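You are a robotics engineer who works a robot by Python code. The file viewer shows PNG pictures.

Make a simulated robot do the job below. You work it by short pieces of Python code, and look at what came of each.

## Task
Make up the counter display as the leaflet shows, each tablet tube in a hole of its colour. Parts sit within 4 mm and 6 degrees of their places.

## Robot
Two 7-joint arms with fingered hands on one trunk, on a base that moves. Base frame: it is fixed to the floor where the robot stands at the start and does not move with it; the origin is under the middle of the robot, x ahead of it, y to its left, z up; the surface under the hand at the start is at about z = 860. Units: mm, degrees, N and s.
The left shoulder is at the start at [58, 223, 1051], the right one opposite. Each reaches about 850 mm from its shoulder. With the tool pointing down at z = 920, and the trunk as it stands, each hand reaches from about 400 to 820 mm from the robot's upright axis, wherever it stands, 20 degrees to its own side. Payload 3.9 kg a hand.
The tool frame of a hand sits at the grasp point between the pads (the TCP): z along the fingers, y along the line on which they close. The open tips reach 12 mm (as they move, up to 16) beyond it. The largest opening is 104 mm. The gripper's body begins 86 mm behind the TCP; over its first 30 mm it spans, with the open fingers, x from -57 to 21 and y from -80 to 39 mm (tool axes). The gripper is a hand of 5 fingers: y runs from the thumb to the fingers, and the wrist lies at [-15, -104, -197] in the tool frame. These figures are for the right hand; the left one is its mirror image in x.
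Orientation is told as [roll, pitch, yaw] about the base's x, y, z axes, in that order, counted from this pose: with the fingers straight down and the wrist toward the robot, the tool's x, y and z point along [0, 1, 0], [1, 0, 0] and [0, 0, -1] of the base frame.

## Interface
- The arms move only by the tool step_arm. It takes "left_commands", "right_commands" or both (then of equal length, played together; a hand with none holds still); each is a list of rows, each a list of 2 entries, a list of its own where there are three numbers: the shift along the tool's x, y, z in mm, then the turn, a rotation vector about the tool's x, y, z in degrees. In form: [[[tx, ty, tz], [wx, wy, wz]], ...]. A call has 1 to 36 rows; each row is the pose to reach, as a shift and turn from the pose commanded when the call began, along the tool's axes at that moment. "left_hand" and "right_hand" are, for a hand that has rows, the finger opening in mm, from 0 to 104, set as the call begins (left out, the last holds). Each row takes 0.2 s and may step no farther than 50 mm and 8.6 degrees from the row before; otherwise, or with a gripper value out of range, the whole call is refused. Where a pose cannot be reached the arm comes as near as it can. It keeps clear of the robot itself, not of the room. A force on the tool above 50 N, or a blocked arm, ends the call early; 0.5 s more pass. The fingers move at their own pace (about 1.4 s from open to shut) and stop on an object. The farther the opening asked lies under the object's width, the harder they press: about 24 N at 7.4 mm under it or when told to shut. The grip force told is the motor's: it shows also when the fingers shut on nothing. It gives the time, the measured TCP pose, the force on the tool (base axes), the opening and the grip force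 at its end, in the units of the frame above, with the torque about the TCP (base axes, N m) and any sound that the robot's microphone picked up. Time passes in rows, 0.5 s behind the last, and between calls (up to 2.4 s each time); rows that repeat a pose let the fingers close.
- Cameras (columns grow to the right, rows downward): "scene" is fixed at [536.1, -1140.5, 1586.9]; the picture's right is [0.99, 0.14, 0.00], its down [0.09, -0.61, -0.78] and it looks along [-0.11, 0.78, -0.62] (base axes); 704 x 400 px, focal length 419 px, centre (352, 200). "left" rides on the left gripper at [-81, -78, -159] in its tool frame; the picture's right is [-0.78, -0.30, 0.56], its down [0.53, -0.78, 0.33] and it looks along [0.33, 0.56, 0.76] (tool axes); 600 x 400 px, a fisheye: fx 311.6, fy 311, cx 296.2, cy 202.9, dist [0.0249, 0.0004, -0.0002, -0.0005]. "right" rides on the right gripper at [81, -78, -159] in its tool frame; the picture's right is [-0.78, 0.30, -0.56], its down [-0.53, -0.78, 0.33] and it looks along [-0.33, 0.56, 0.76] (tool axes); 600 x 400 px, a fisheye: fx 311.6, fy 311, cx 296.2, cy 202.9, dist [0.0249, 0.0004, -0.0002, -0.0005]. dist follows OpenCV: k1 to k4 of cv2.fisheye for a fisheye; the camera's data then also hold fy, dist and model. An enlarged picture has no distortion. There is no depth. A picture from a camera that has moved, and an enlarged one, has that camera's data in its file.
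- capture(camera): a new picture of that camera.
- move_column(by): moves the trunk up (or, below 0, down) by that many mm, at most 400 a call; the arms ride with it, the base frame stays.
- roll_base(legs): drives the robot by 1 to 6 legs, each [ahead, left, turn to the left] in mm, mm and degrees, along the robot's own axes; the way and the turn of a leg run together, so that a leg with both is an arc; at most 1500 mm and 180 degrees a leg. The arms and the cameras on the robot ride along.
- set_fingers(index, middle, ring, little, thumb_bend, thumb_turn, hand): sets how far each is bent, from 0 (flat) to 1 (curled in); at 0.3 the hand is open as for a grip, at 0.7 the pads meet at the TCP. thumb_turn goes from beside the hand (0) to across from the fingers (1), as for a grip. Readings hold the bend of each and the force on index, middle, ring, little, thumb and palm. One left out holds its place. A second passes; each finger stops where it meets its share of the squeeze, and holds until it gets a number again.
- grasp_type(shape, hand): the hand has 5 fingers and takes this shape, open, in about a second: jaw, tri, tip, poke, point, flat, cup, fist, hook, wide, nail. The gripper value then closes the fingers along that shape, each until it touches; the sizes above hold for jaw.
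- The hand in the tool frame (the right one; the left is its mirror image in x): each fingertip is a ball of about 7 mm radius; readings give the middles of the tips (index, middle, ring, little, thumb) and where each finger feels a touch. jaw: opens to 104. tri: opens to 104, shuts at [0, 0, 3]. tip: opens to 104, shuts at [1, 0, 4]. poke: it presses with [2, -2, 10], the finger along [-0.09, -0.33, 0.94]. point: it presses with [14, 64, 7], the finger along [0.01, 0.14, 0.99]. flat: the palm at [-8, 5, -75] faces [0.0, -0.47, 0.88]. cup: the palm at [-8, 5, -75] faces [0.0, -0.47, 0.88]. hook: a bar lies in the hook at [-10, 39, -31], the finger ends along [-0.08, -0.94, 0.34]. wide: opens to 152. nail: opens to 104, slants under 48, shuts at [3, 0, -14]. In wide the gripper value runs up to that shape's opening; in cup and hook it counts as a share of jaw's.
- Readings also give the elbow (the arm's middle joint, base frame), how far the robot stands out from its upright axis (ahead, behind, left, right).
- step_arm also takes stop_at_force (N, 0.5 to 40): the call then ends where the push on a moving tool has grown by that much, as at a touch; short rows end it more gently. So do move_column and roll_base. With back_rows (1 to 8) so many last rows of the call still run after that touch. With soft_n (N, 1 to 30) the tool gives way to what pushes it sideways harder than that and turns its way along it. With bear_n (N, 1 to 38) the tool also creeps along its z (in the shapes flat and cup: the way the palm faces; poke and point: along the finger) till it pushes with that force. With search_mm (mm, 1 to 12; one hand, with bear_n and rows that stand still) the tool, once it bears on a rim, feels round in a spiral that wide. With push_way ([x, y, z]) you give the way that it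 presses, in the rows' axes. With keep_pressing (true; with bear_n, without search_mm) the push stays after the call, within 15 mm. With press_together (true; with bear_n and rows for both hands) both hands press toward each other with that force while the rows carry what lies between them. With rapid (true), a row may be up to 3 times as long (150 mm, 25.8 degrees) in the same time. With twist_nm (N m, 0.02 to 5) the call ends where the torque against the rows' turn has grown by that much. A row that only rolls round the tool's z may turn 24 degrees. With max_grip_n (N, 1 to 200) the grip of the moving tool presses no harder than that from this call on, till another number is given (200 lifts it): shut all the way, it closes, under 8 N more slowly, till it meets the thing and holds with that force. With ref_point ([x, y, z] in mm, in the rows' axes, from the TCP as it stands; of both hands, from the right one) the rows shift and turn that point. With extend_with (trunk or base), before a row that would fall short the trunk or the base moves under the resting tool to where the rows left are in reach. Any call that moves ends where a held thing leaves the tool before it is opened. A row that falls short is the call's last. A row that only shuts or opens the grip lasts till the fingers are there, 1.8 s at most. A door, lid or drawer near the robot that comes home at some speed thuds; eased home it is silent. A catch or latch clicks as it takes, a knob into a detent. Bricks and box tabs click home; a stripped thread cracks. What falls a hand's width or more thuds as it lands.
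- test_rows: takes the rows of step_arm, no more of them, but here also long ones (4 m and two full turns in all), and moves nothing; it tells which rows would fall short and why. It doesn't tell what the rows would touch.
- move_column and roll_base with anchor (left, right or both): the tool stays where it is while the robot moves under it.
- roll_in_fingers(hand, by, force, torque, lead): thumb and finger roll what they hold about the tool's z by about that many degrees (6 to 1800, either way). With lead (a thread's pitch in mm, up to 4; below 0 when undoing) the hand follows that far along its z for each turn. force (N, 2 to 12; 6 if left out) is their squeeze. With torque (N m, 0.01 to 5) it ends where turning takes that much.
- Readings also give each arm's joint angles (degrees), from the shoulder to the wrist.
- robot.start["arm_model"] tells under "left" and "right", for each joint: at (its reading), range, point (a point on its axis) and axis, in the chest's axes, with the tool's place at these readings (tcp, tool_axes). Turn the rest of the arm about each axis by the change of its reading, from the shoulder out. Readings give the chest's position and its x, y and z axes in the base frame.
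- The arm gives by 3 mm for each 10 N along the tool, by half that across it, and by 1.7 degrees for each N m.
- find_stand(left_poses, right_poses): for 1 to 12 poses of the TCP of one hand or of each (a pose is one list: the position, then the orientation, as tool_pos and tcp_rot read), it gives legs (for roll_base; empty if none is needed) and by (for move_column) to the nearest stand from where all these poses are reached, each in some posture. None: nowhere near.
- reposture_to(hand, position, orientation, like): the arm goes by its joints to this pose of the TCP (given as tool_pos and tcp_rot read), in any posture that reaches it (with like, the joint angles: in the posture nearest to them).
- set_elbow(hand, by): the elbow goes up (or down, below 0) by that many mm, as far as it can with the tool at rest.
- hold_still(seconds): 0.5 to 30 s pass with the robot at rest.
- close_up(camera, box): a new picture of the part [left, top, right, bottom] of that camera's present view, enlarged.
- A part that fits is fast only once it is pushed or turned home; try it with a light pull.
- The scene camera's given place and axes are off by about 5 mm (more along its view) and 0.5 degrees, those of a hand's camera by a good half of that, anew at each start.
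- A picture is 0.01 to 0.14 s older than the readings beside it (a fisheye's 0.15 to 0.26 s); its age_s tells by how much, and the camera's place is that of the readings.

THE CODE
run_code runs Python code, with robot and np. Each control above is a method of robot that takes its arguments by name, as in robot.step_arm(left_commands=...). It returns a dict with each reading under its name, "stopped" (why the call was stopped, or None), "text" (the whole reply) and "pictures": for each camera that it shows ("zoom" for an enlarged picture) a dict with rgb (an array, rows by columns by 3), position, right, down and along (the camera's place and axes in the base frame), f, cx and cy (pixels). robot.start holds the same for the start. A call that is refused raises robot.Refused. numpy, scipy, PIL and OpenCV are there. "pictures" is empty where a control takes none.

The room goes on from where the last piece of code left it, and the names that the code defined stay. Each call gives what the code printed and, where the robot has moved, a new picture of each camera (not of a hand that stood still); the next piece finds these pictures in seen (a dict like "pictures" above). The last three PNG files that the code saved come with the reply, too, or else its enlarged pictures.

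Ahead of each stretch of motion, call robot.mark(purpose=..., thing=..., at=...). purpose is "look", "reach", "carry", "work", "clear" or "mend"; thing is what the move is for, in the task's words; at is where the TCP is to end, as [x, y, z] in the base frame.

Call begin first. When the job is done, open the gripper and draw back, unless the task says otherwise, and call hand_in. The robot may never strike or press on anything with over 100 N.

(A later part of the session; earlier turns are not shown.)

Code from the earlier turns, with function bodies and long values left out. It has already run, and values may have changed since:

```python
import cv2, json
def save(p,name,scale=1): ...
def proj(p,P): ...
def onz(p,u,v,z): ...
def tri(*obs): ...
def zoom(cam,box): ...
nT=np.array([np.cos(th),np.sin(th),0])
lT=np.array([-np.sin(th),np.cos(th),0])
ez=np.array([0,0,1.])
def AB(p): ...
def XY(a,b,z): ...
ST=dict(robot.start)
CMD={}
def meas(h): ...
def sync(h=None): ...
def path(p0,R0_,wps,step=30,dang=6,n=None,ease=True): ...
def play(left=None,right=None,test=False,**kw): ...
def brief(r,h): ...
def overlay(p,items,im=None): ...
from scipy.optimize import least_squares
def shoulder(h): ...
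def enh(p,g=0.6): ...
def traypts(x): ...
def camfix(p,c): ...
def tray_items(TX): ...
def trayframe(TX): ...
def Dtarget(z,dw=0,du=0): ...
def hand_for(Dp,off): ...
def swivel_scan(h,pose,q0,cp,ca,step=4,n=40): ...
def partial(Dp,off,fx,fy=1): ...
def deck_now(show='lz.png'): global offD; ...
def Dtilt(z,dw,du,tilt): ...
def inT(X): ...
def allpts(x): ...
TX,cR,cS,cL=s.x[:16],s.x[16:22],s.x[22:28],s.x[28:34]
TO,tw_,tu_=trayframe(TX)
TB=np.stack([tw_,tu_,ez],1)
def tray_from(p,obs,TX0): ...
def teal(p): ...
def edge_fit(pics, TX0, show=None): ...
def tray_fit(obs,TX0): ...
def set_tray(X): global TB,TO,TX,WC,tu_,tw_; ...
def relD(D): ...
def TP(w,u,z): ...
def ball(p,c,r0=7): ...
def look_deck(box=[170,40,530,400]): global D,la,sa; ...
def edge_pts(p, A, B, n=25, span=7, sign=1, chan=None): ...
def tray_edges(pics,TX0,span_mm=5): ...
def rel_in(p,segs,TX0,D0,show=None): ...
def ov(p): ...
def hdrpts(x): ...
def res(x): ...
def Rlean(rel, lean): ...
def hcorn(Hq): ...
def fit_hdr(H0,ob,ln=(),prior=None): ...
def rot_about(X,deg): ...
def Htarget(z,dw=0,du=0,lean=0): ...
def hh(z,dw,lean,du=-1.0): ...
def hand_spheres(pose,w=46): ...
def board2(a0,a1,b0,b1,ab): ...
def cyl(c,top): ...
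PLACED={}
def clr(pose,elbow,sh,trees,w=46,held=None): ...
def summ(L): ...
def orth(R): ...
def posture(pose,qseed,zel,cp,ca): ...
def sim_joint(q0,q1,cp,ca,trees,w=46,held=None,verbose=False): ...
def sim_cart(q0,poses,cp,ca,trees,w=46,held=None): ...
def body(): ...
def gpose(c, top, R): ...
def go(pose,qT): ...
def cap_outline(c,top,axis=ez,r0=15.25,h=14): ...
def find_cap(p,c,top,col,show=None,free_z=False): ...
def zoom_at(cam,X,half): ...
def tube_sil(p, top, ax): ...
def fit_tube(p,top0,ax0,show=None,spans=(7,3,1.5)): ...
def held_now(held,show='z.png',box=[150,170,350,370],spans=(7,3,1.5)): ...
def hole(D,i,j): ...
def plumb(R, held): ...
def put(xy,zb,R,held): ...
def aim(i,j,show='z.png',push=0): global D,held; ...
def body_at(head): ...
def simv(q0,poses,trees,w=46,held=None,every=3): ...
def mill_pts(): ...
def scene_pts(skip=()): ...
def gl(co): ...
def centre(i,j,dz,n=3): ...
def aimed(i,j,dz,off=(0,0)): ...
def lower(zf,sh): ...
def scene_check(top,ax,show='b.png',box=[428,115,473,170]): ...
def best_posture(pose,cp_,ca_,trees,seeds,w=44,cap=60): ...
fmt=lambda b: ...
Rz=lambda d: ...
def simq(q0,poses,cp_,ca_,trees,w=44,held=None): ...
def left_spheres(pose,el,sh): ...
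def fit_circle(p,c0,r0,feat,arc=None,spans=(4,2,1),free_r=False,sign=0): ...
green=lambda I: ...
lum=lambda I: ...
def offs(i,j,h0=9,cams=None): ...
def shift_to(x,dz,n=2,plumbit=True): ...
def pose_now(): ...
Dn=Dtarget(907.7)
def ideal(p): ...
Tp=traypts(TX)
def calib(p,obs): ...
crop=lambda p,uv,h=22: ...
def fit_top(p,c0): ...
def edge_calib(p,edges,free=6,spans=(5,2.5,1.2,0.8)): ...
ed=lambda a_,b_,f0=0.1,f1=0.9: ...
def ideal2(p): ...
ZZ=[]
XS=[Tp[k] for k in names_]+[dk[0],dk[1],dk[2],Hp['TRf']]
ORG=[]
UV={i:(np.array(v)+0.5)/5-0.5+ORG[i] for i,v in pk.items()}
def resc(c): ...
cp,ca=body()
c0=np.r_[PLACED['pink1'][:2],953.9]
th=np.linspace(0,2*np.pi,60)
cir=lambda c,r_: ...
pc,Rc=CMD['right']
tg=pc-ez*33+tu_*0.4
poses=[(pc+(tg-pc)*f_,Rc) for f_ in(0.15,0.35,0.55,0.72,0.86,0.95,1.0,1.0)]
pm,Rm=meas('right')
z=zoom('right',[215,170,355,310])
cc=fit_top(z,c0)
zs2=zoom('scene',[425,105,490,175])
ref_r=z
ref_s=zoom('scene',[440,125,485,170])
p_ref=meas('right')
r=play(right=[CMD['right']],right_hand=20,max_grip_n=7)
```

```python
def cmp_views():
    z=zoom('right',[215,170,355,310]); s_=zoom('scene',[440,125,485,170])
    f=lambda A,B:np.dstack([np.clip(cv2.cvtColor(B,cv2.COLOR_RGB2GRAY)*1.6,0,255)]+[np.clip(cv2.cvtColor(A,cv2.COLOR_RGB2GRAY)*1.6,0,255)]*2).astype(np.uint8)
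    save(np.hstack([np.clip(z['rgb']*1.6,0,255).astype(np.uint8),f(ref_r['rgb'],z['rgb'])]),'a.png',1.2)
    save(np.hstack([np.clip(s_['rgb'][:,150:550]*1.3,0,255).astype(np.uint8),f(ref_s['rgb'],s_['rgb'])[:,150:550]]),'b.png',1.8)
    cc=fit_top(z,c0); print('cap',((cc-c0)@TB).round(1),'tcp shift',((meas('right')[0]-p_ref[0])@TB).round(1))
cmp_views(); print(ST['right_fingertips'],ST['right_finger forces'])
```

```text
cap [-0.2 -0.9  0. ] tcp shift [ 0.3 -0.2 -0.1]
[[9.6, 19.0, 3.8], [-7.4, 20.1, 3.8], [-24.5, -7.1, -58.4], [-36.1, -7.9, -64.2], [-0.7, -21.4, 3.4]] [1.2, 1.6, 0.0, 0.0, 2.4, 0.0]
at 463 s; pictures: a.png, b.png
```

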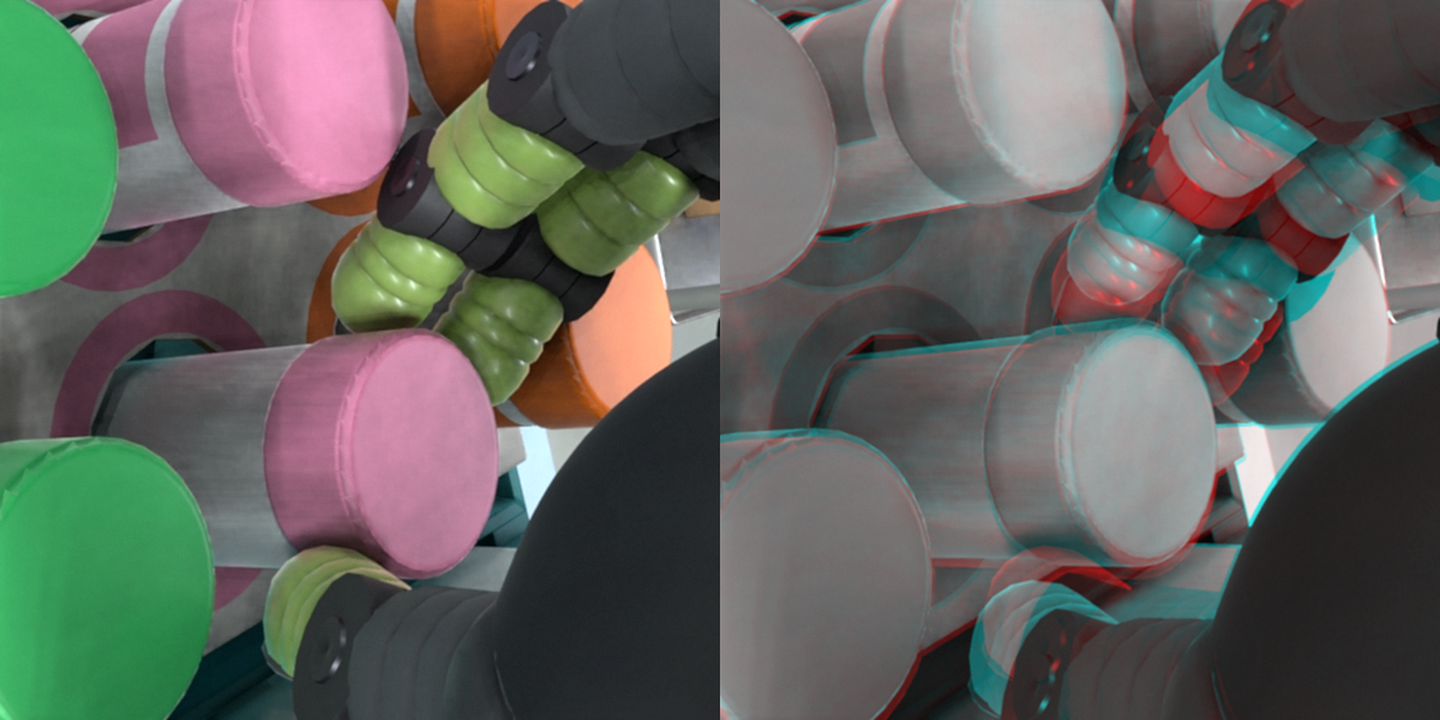

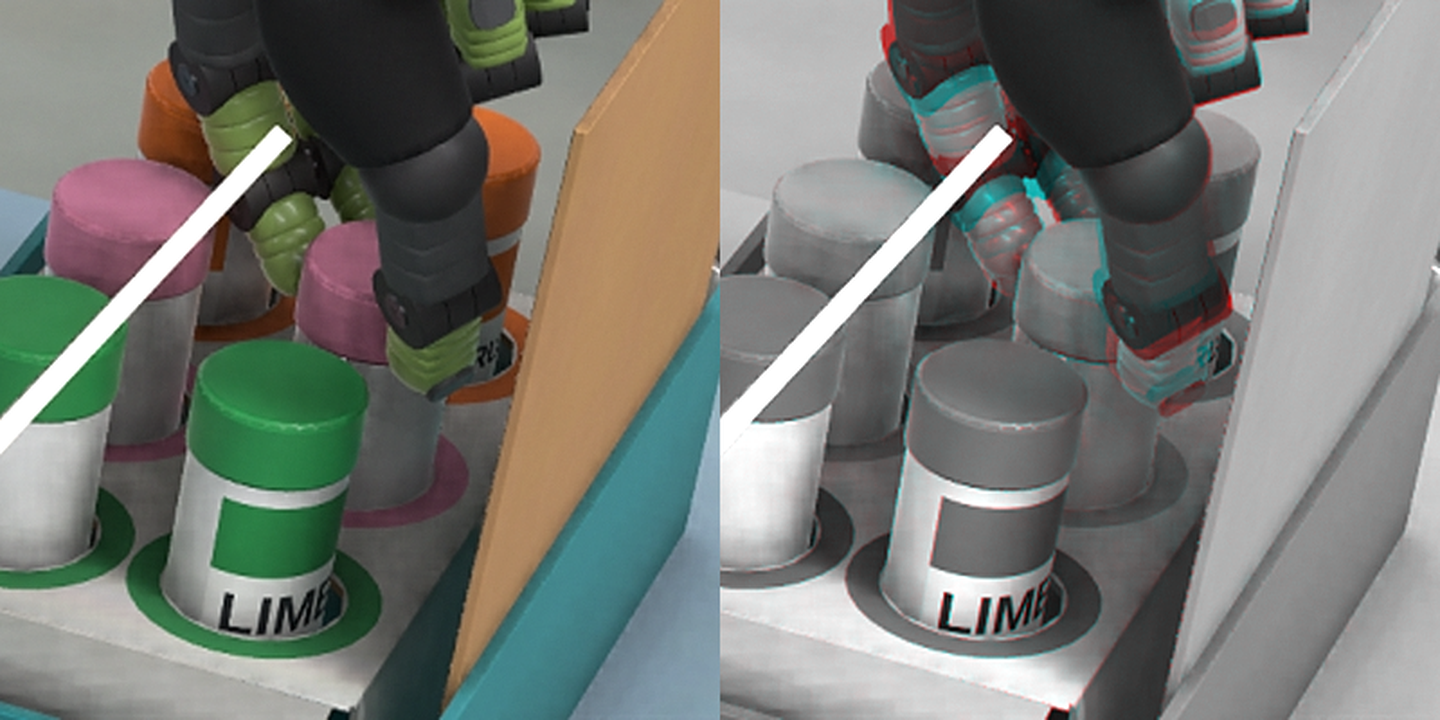

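```python
pc,Rc=CMD['right']; sh=-tu_*2.6-tw_*1.0
poses=[(pc,Rc),(pc+ez*2,Rc),(pc+ez*3.5+sh*0.4,Rc),(pc+ez*3.5+sh,Rc),(pc+ez*3.5+sh,Rc)]
r=play(right=poses); brief(r,'right')
```

```text
stopped: None | t 464.8 | pos [711.8, -5.5, 953.9] rot [-17.8, -0.1, 109.6] F [0.2, 0.6, -0.2] T [0.0, 0.0, 0.04] w 26.7 ff [2.4, 2.7, 0.0, 0.1, 5.2, 0.1]
    ["right joints allow a turn about the tool's z of: [40.0, -10.0]"]
at 465 s; pictures: scene, right
```

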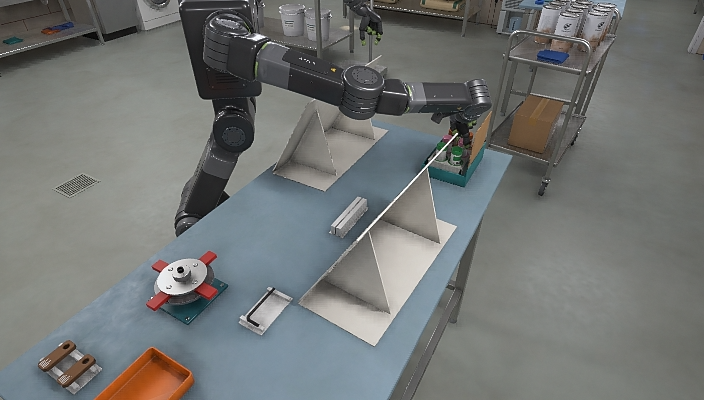

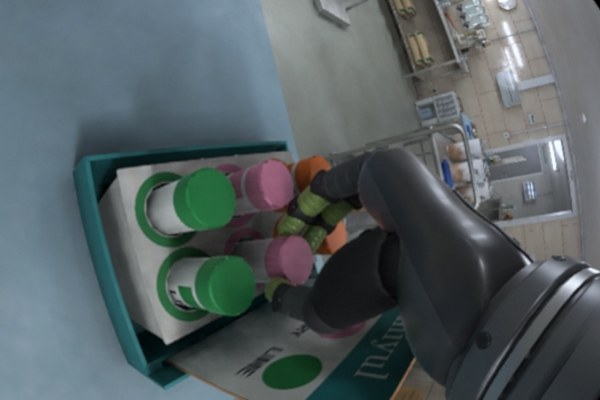

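```python
cmp_views()
```

```text
cap [0.9 1.3 0. ] tcp shift [-1.2 -2.2  2.4]
at 465 s; pictures: a.png, b.png
```

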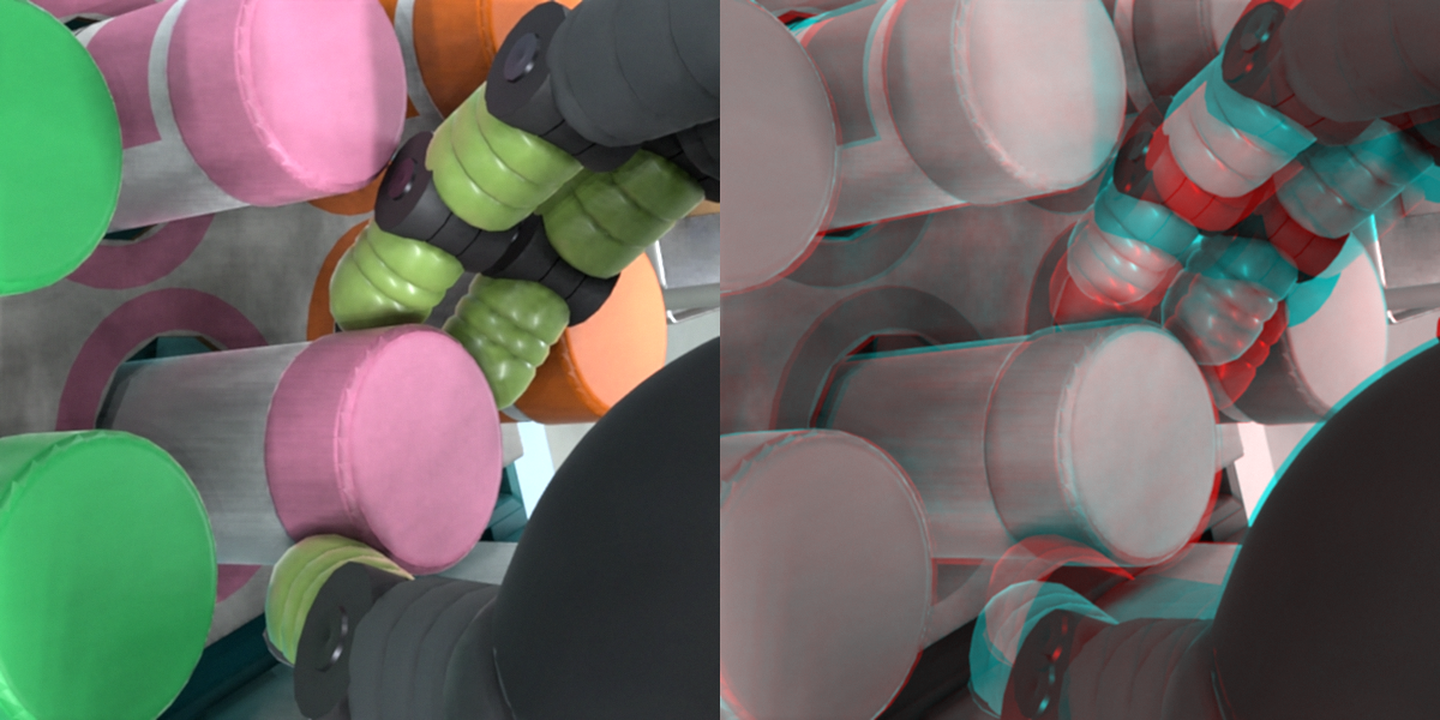

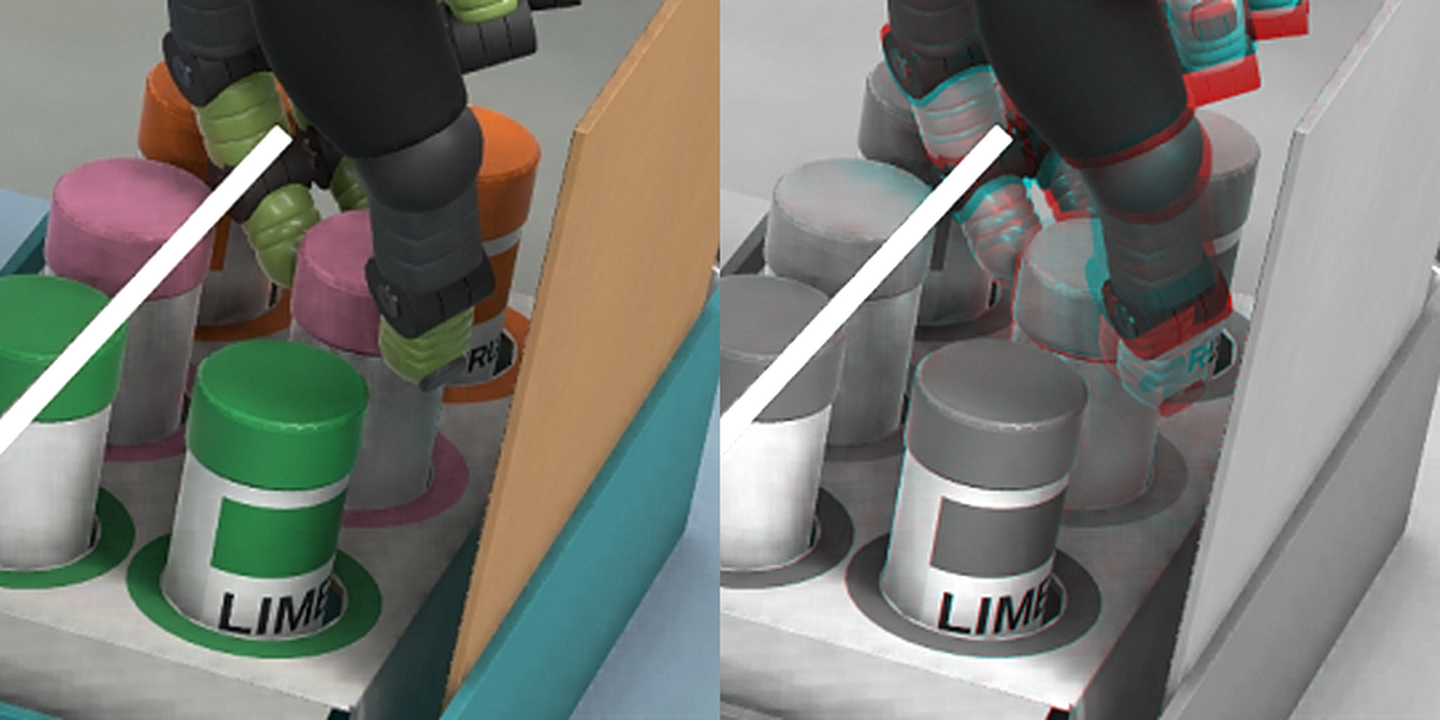

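```python
pc,Rc=CMD['right']; p1=pc-tu_*1.3
poses=[(p1,Rc)]+[(p1-ez*d_,Rc) for d_ in(1,2,3,4,5,6,7)]
r=play(right=poses,stop_at_force=1.5); brief(r,'right')
```

```text
stopped: stopped in row 7 (right hand): the force on the tool changed by as much as was asked; the commanded pose now lies on the row's line, as far along as the tool got | t 466.8 | pos [712.1, -7.8, 950.8] rot [-17.8, -0.1, 109.6] F [0.0, 1.1, -0.3] T [0.02, 0.0, 0.01] w 27.2 ff [2.9, 3.8, 0.1, 0.2, 5.9, 0.1]
    ["right joints allow a turn about the tool's z of: [40.0, -10.0]", "stopped in row 7 (right hand): the force on the tool changed by as much as was asked; the commanded pose now lies on the row's line, as far along as the tool got"]
at 467 s; pictures: scene, right
```

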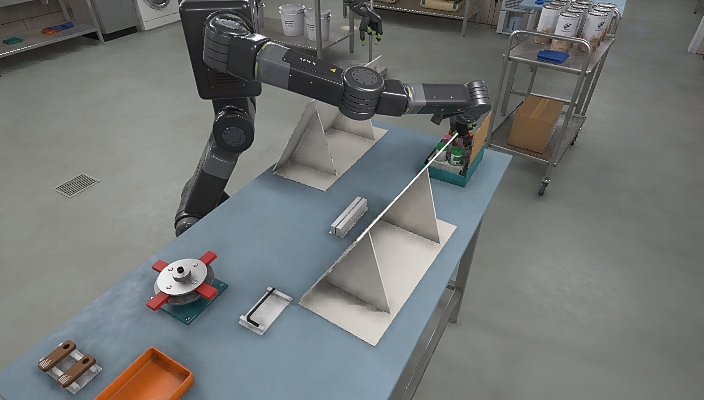

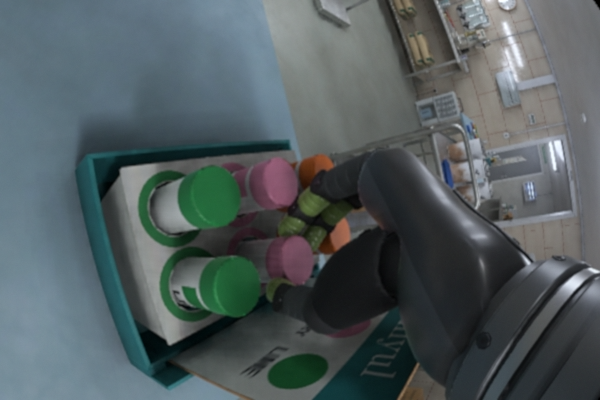

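```python
cmp_views()
```

```text
cap [-0.7 -2.2  0. ] tcp shift [-0.  -4.2 -0.7]
at 467 s; pictures: a.png, b.png
```

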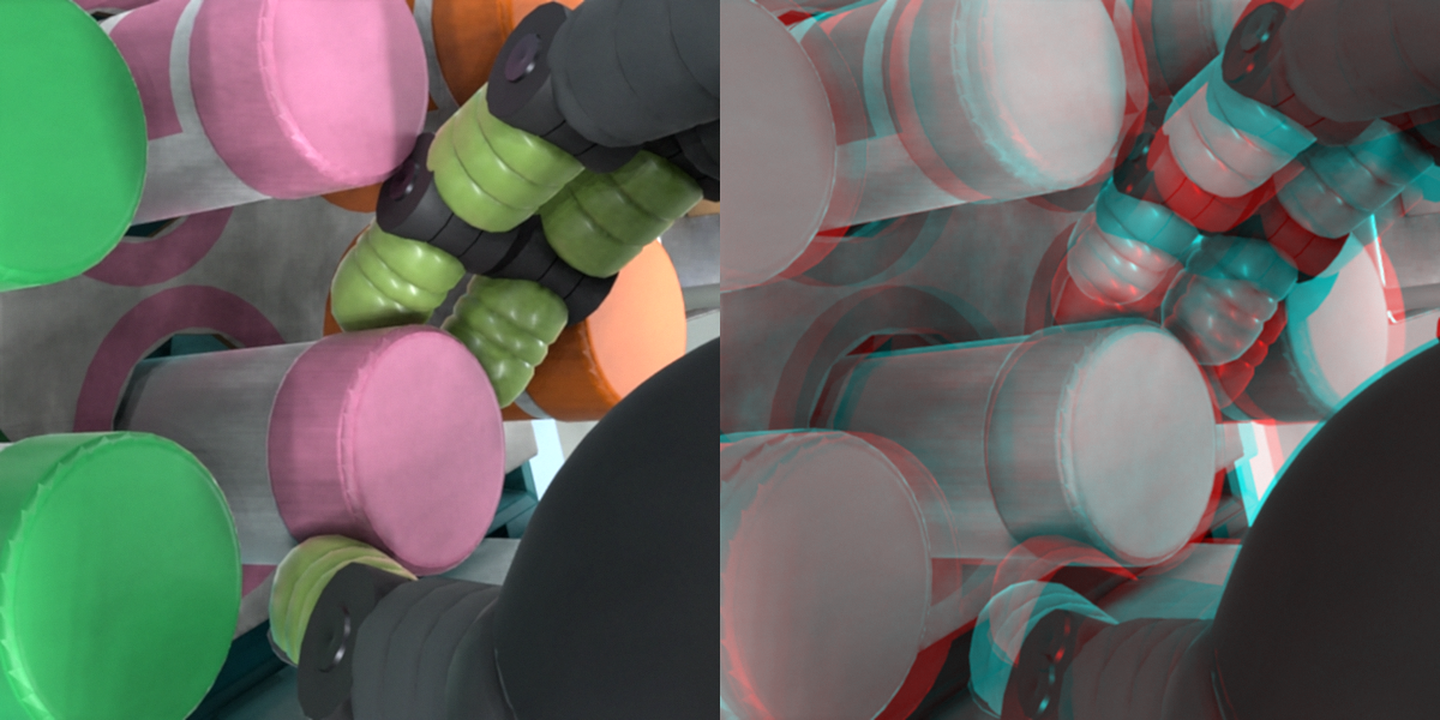

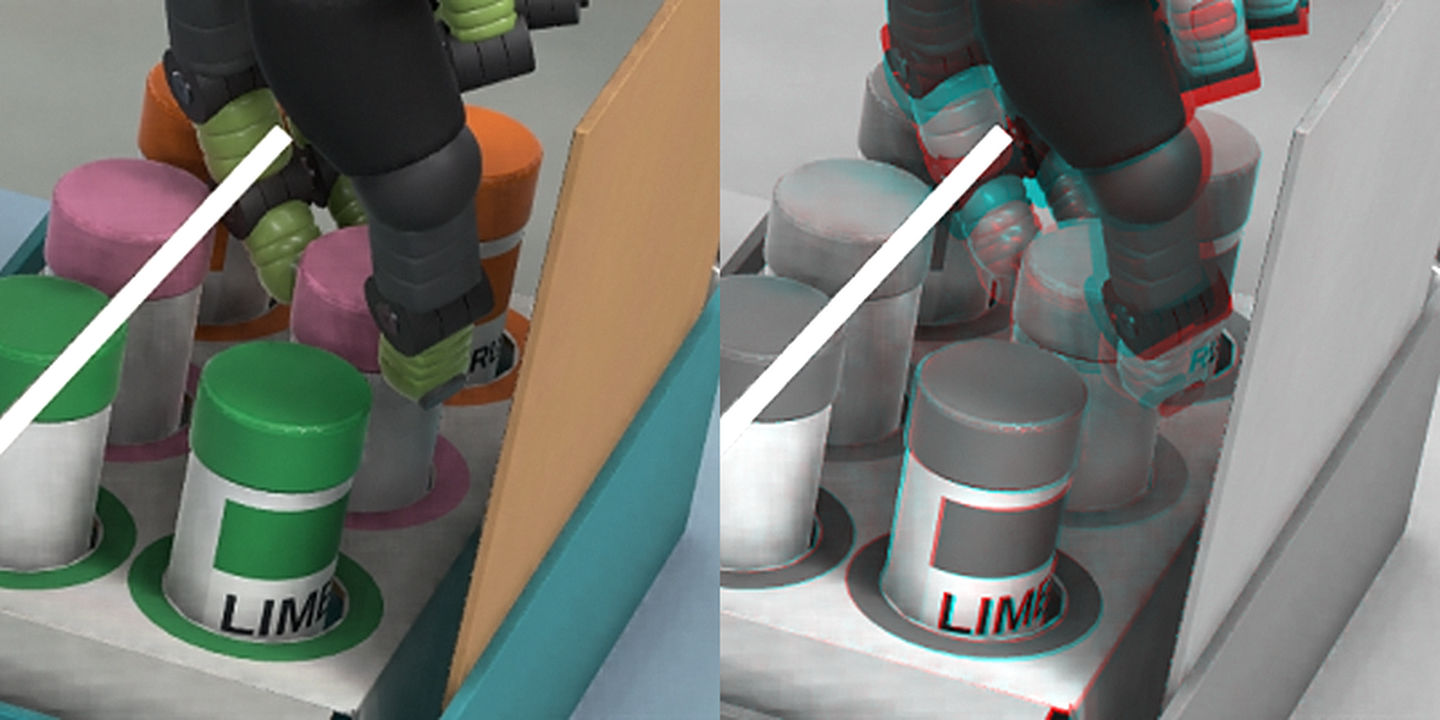

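```python
sync('right'); pc,Rc=CMD['right']
robot.mark(purpose='clear',thing='pink tablet tube',at=XY(545,70,1095).round().tolist())
r=play(right=[CMD['right'],CMD['right']],right_hand=38,max_grip_n=200); brief(r,'right')
```

```text
stopped: None | t 468.1 | pos [712.3, -9.4, 950.2] rot [-17.8, -0.1, 109.6] F [0.0, 0.6, 0.6] T [-0.02, -0.02, -0.01] w 35.1 ff [0.0, 0.0, 0.1, 0.1, 0.1, 0.0]
    ["right joints allow a turn about the tool's z of: [40.0, -10.0]"]
at 468 s; pictures: scene, right
```

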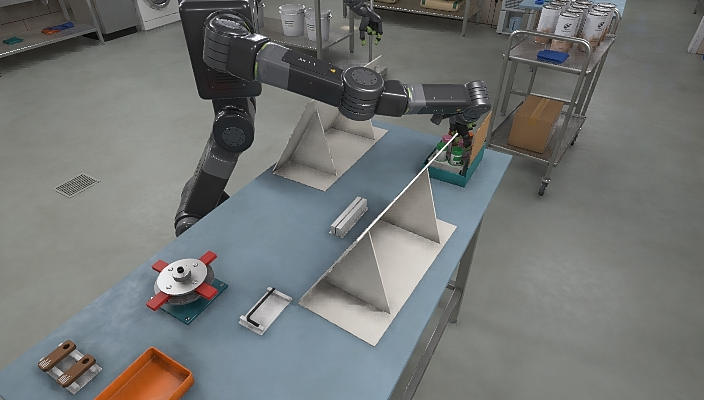

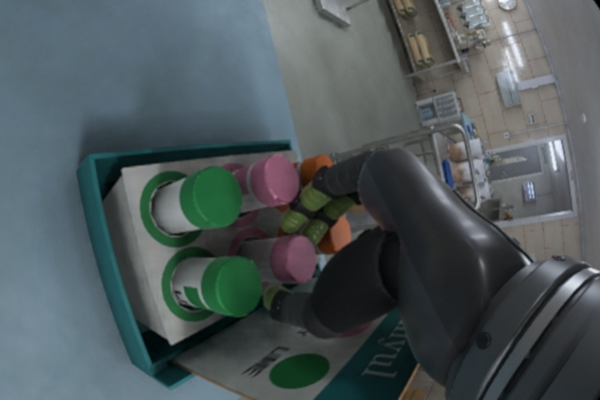

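```python
cmp_views()
```

```text
cap [ 0.5 -2.6  0. ] tcp shift [ 0.7 -5.6 -1.3]
at 468 s; pictures: a.png, b.png
```

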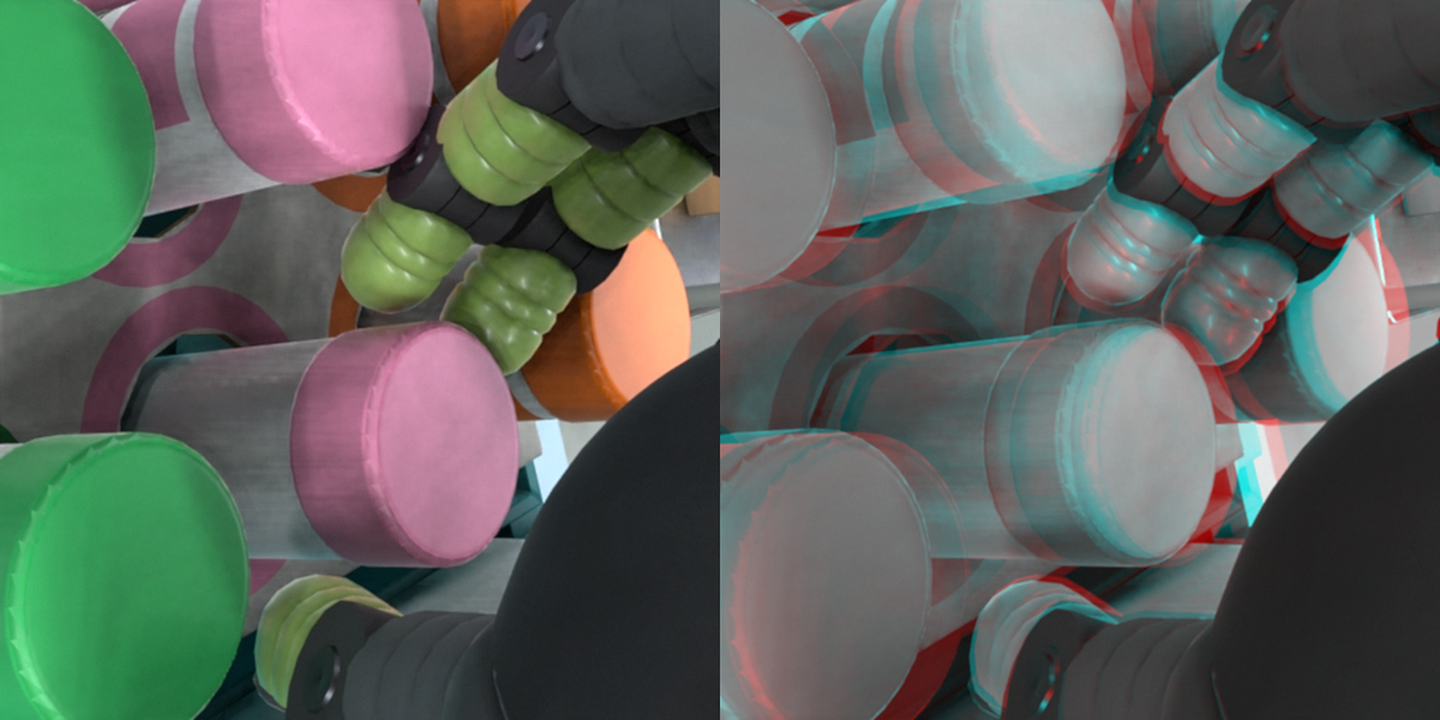

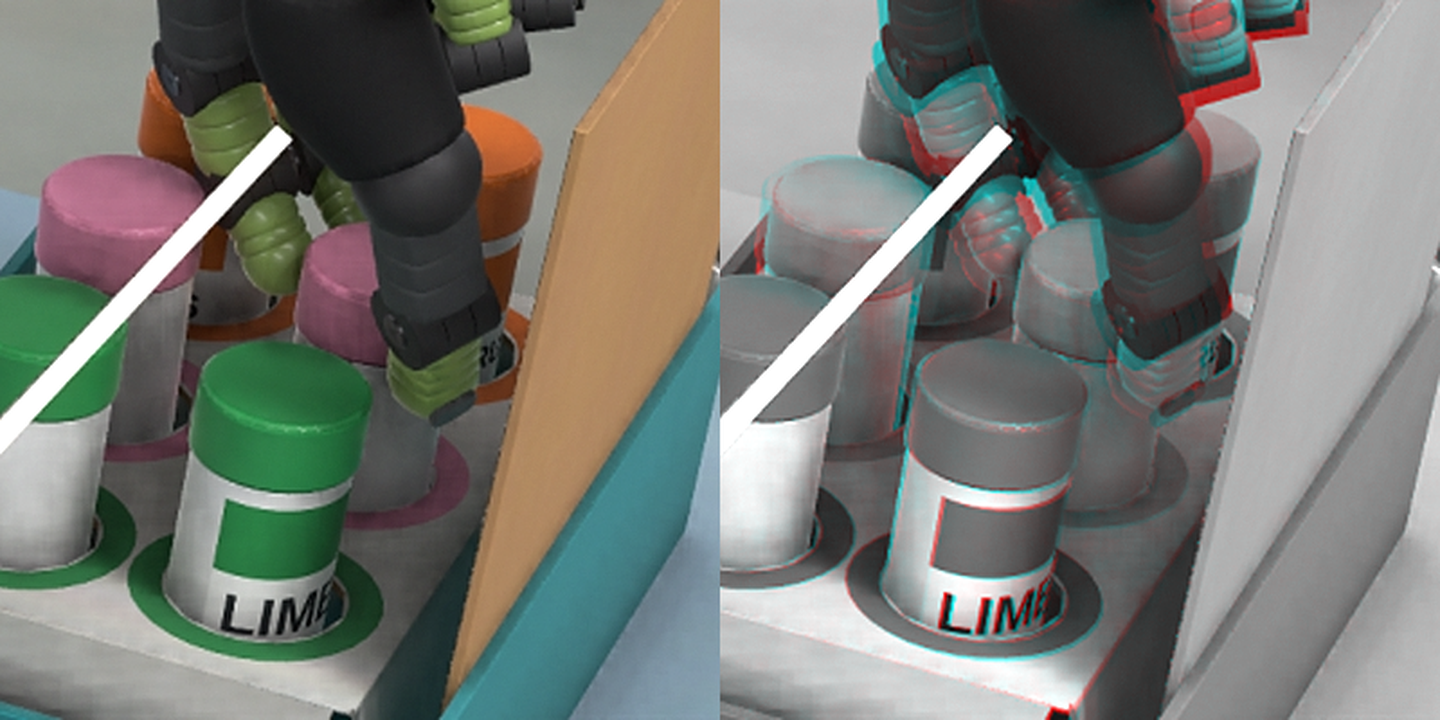

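```python
pc,Rc=CMD['right']; end=(XY(545,70,1095),Rlean(45,0))
first=[(pc+ez*3+tu_*1.8+tw_*0.5,Rc),(pc+ez*10+tu_*2.5+tw_*0.5,Rc),(pc+ez*22+tu_*2.5,Rc)]
poses=first+path(*first[-1],[(pc+ez*40+tu_*2-nT*3,Rc),(pc+ez*78-nT*24-lT*4,Rc),end],step=32,dang=7.5)+[end]
res_=sim_cart(ST['right_joint angles'],poses,cp,ca,scene_pts(),38); print(len(poses),res_)
t=play(right=poses,test=True); assert t.startswith('every row') and res_[0]['mill'][1]>30 and res_[0]['hdr'][1]>8
r=play(right=poses); brief(r,'right')
```

```text
22 ({'own': (56, 139), 'mill': (77, 108), 'hdr': (72, 12), 'tubes': (152, 1), 'low': (192, 33)}, array([ 89.7,  71.4, -85.4, 123. ,  64.8, -68.3,  49.9]), array([ 464., -316., 1272.]))
stopped: None | t 473.7 | pos [532.3, -138.3, 1093.9] rot [-0.2, -0.2, 23.5] F [0.1, 0.1, 0.0] T [0.0, -0.02, -0.01] w 37.5 ff [0.1, 0.1, 0.0, 0.0, 0.0, 0.1]
    ["right joints allow a turn about the tool's z of: [130.0, -210.0]"]
at 474 s; pictures: scene, right
```

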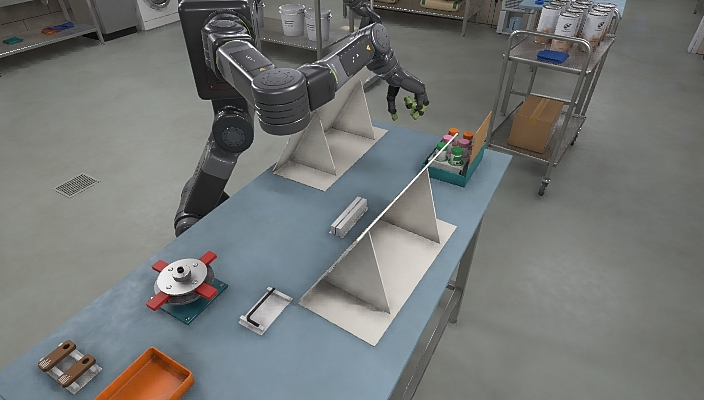

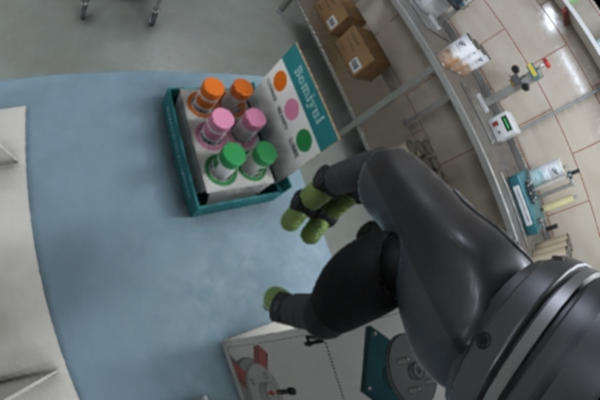

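```python
ZZ_old,ORG_old,UV_old=ZZ,ORG,dict(UV)
ZZ=[zoom_at('right',X,12) for X in XS]; UV={}; tiles=[]
for i,X in enumerate(XS):
    if i not in UV_old: tiles.append(np.zeros((300,300,3),np.uint8)); continue
    u0=UV_old[i]; o=u0.round().astype(int); T_=ZZ_old[i]['rgb'][o[1]-22:o[1]+23,o[0]-22:o[0]+23]
    g0=(proj(ZZ[i],X)+u0-proj(ZZ_old[i],X)).round().astype(int); W_=ZZ[i]['rgb'][g0[1]-52:g0[1]+53,g0[0]-52:g0[0]+53]
    m=cv2.matchTemplate(W_,T_,cv2.TM_CCOEFF_NORMED); y_,x_=np.unravel_index(m.argmax(),m.shape); sub=lambda a_,b_,c_:0.5*(a_-c_)/(a_-2*b_+c_)
    UV[i]=g0+np.array([x_-30+sub(*m[y_,x_-1:x_+2]),y_-30+sub(*m[y_-1:y_+2,x_])])+(u0-o)
    o2=UV[i].round().astype(int)-30; im=cv2.resize(np.clip(ZZ[i]['rgb'][o2[1]:o2[1]+60,o2[0]:o2[0]+60]*1.5,0,255).astype(np.uint8),(300,300),interpolation=cv2.INTER_CUBIC)
    cv2.drawMarker(im,tuple(int(round(v)) for v in (UV[i]-o2+0.5)*5-0.5),(255,0,0),cv2.MARKER_CROSS,9,1); tiles.append(im)
save(np.vstack([np.hstack(tiles[i*4:i*4+4]) for i in range(3)]),'c.png',0.7)
s_=least_squares(resc,np.zeros(6)); print(s_.x.round(2),s_.fun[:14].round(2)); c6=s_.x
for i,nm in((8,'deck rear right'),(9,'deck front right'),(10,'deck front left')):
    X=onz(camfix(ZZ[i],c6),*UV[i],907.7); print(nm,((X-XS[i])@TB).round(1))
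qr=camfix(zoom_at('right',TP(0,0,905),80),c6); zs=camfix(zoom('scene',[420,105,500,190]),cS)
qs_=edge_calib(zs,[ed('FRb','BRb',0.3,0.95),ed('BRb','BRHb'),ed('FRt','FRb',0.05,0.5),ed('FRt','FLt',0.05,0.9),ed('FRi','BRi',0.25,0.85),(Tp['BRb'],Tp['BRb']+tu_*187,0.1,0.9),(Tp['BLHb'],Tp['BLHb']-ez*59,0.1,0.9),ed('BRHf','BLHf',0.1,0.8)])
for i in(-1,0,1):
    for j in(-1,1):
        c0=np.r_[hole(Dn,i,j)[:2],954.2]; a_=fit_top(qr,c0); b_=fit_top(qs_,c0)
        X,rs=tri((qr,*proj(qr,a_)),(qs_,*proj(qs_,b_)))
        print(['orange','pink','green'][i+1],'rear' if j>0 else 'front','hand',((a_-c0)@TB)[:2].round(1),'scene',((b_-c0)@TB)[:2].round(1),'stereo',((X-c0)@TB).round(1),rs)
X=onz(camfix(ZZ[11],c6),*UV[11],XS[11][2]); print('header top right',((X-XS[11])@TB).round(1))
save(ideal2(qr),'a.png',1.7); save(ideal2(qs_),'b.png',1.7)
```

```text
[ 1.1 -1.1  0.5 -0.1  0.1  0.1] [-0.1  0.1  0.1 -0.2  0.1 -0.1  0.  -0.1 -0.1  0.2 -0.2  0.   0.2  0. ]
deck rear right [0.8 2.8 0. ]
deck front right [0.6 2.5 0. ]
deck front left [0.8 2.8 0. ]
calib [ 6.6  5.8 -0.  -0.1  0.1  0.2] inliers 0.96 109
orange front hand [-0.5  0.2] scene [ 0.3 -0.4] stereo [-0.   0.9 -0.7] [0. 0.]
orange rear hand [-2.4  1.2] scene [-1.8 -0.2] stereo [-2.1  1.6 -0.7] [0.2 0.2]
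pink front hand [-0.9  1.7] scene [-0.3  1.3] stereo [-0.6  2.1 -0.5] [0. 0.]
pink rear hand [0.6 1.7] scene [1.2 0.8] stereo [ 1.   2.  -0.6] [0.1 0.1]
green front hand [-0.5  2.6] scene [-0.2  2.4] stereo [-0.3  2.8 -0.3] [0.1 0.1]
green rear hand [-1.6  1.3] scene [-1.4  0.9] stereo [-1.5  1.3 -0.2] [0.1 0.1]
header top right [ 2.7 -0.3  0. ]
at 474 s; pictures: c.png, a.png, b.png
```

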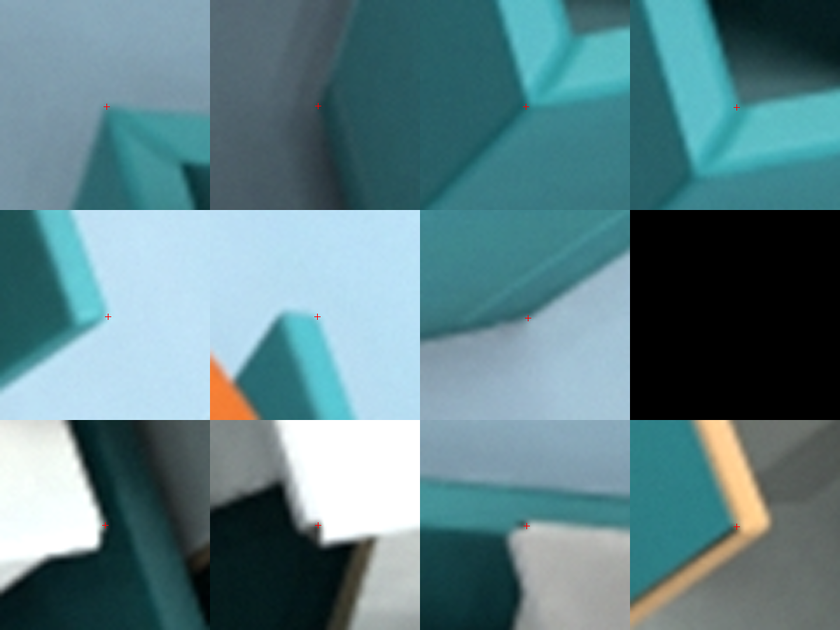

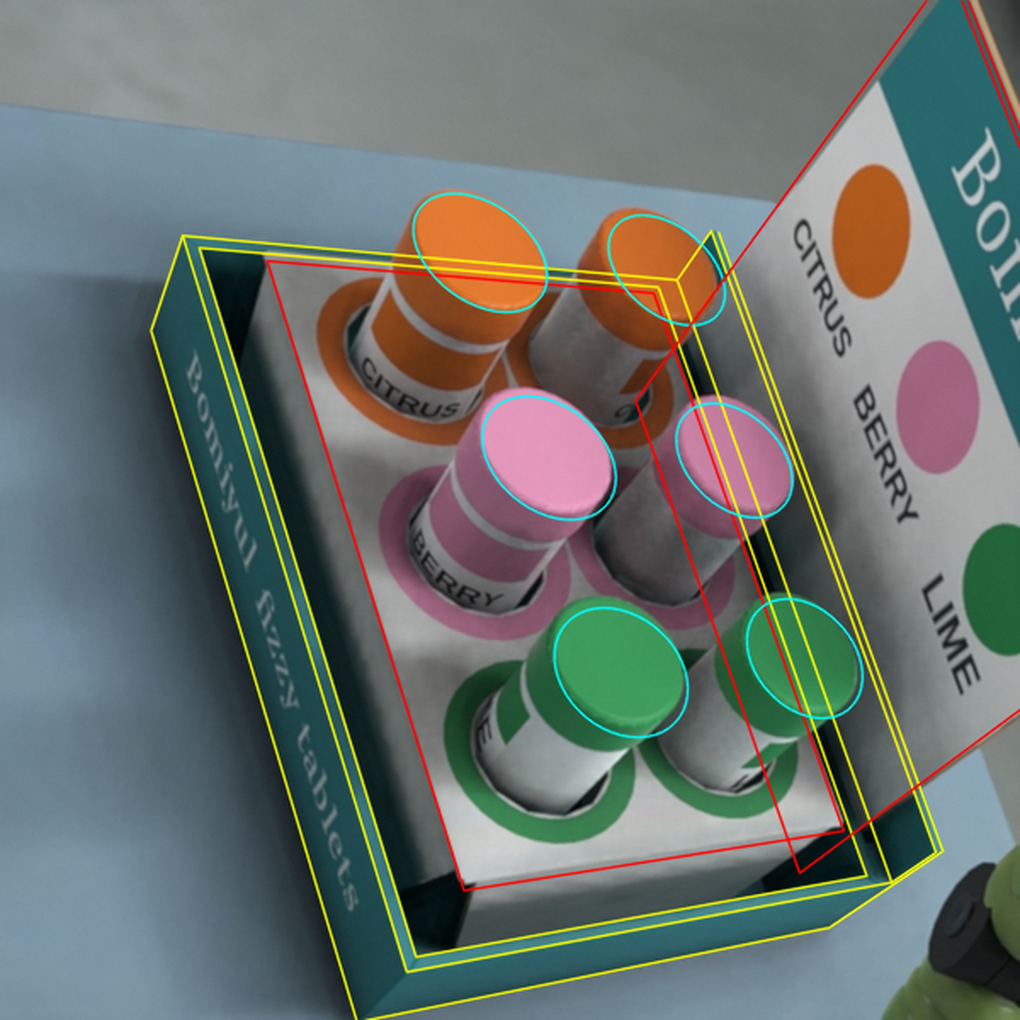

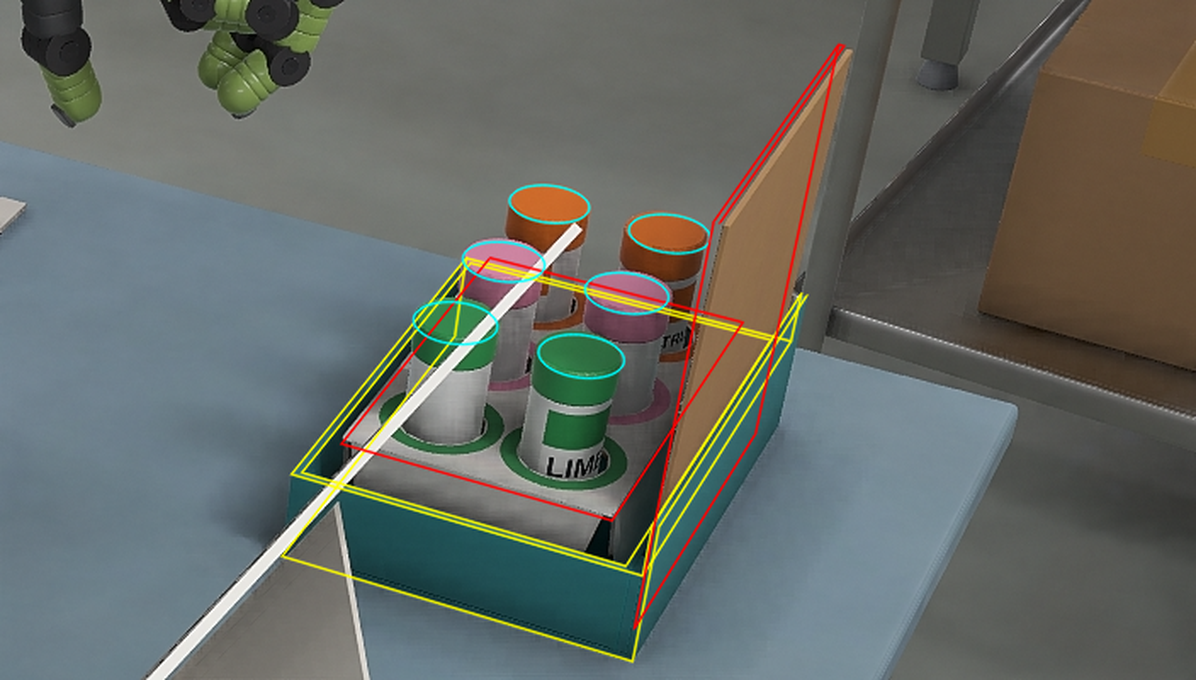

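```python
import os,glob
fs=sorted(glob.glob('*.png'),key=os.path.getmtime); print(os.getcwd(),len(fs)); print([f for f in fs if not f[0].isdigit()]); print([f for f in fs if f[0].isdigit()][:40])
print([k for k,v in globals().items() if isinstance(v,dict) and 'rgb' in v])
```

```text
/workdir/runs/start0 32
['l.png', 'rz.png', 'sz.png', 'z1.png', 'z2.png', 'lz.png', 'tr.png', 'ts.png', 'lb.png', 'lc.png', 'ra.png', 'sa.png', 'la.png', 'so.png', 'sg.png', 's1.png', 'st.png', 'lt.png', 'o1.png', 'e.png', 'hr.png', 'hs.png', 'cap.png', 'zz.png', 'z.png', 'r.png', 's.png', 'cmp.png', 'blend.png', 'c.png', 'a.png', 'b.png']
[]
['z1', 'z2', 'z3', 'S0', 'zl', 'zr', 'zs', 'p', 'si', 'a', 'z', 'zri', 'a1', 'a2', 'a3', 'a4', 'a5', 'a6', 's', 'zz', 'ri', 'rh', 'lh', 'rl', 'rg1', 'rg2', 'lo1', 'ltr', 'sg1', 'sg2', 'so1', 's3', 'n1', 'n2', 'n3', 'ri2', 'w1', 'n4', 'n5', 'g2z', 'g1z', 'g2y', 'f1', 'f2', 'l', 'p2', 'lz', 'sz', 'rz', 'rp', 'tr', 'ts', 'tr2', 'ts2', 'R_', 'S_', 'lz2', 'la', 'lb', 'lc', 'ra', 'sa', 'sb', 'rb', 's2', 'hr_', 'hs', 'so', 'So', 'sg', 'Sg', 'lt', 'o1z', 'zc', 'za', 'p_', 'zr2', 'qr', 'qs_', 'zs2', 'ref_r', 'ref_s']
at 474 s; pictures: none, as the robot has not moved
```

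```python
ks=[k for k,v in globals().items() if isinstance(v,dict) and 'rgb' in v]; Lc=XY(250,150,990); cand=[]
for k in ks:
    p_=globals()[k]; d_=Lc-p_['position']
    if AB(p_['position'])[0]<330+ (p_['position'][2]-1117)*0.6 and d_@p_['along']>0:
        uv=proj(p_,Lc); H_,W_=p_['rgb'].shape[:2]
        if -100<uv[0]<W_+100 and -100<uv[1]<H_+100: cand.append(k)
print(cand)
tiles=[cv2.resize(globals()[k]['rgb'],(450,450*globals()[k]['rgb'].shape[0]//globals()[k]['rgb'].shape[1])) for k in cand[:9]]
tiles=[cv2.copyMakeBorder(t_,0,450-t_.shape[0],0,0,cv2.BORDER_CONSTANT) for t_ in tiles]
while len(tiles)%3: tiles.append(np.zeros((450,450,3),np.uint8))
if tiles: save(np.vstack([np.hstack(tiles[i:i+3]) for i in range(0,len(tiles),3)]),'a.png',1)
```

```text
['a', 'l', 'p2', 'rz', 'rp']
at 474 s; pictures: a.png
```

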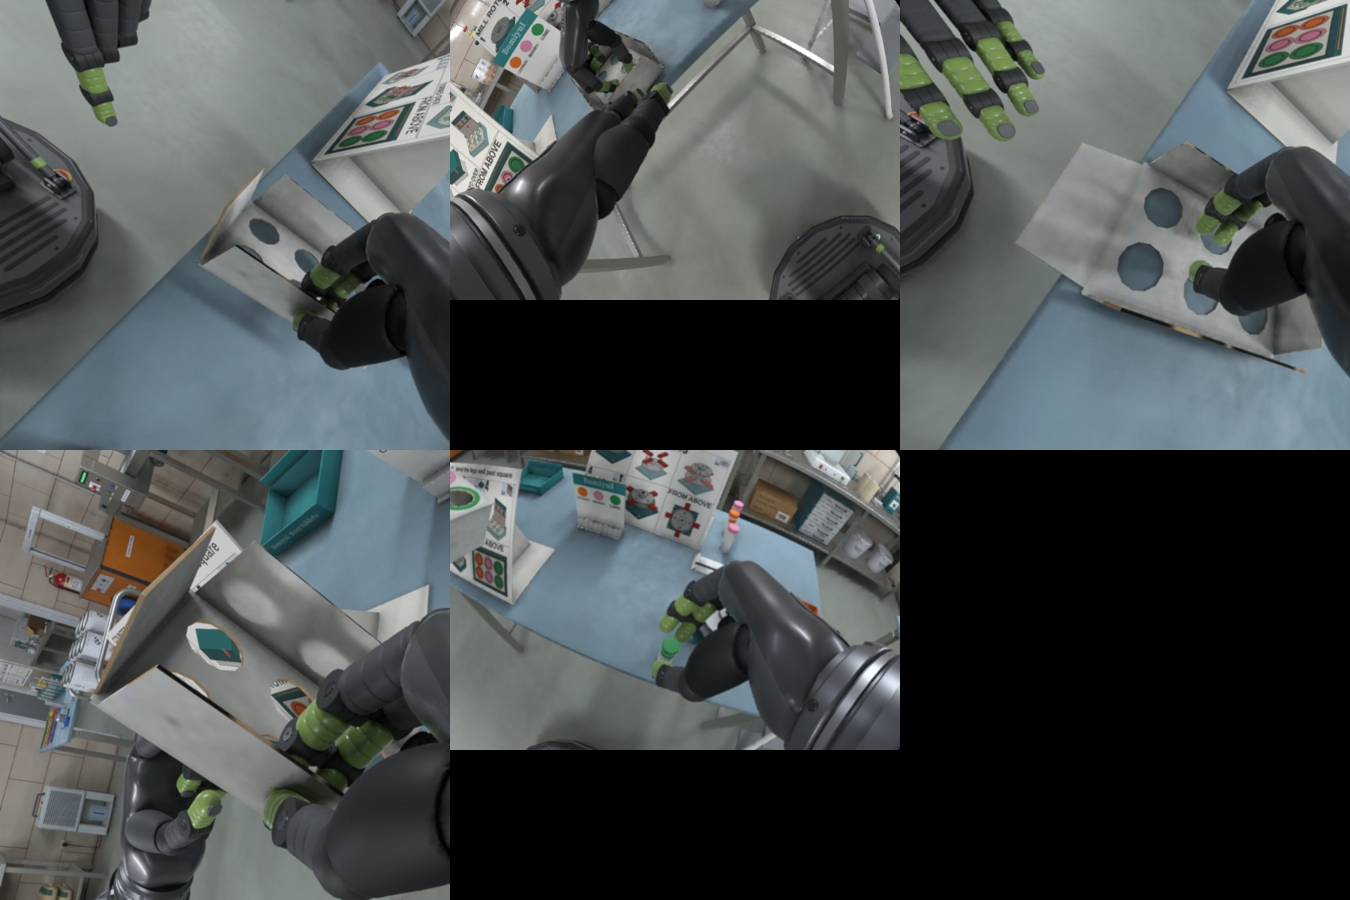

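Request:
hand_in()

```text
Handed in.
```

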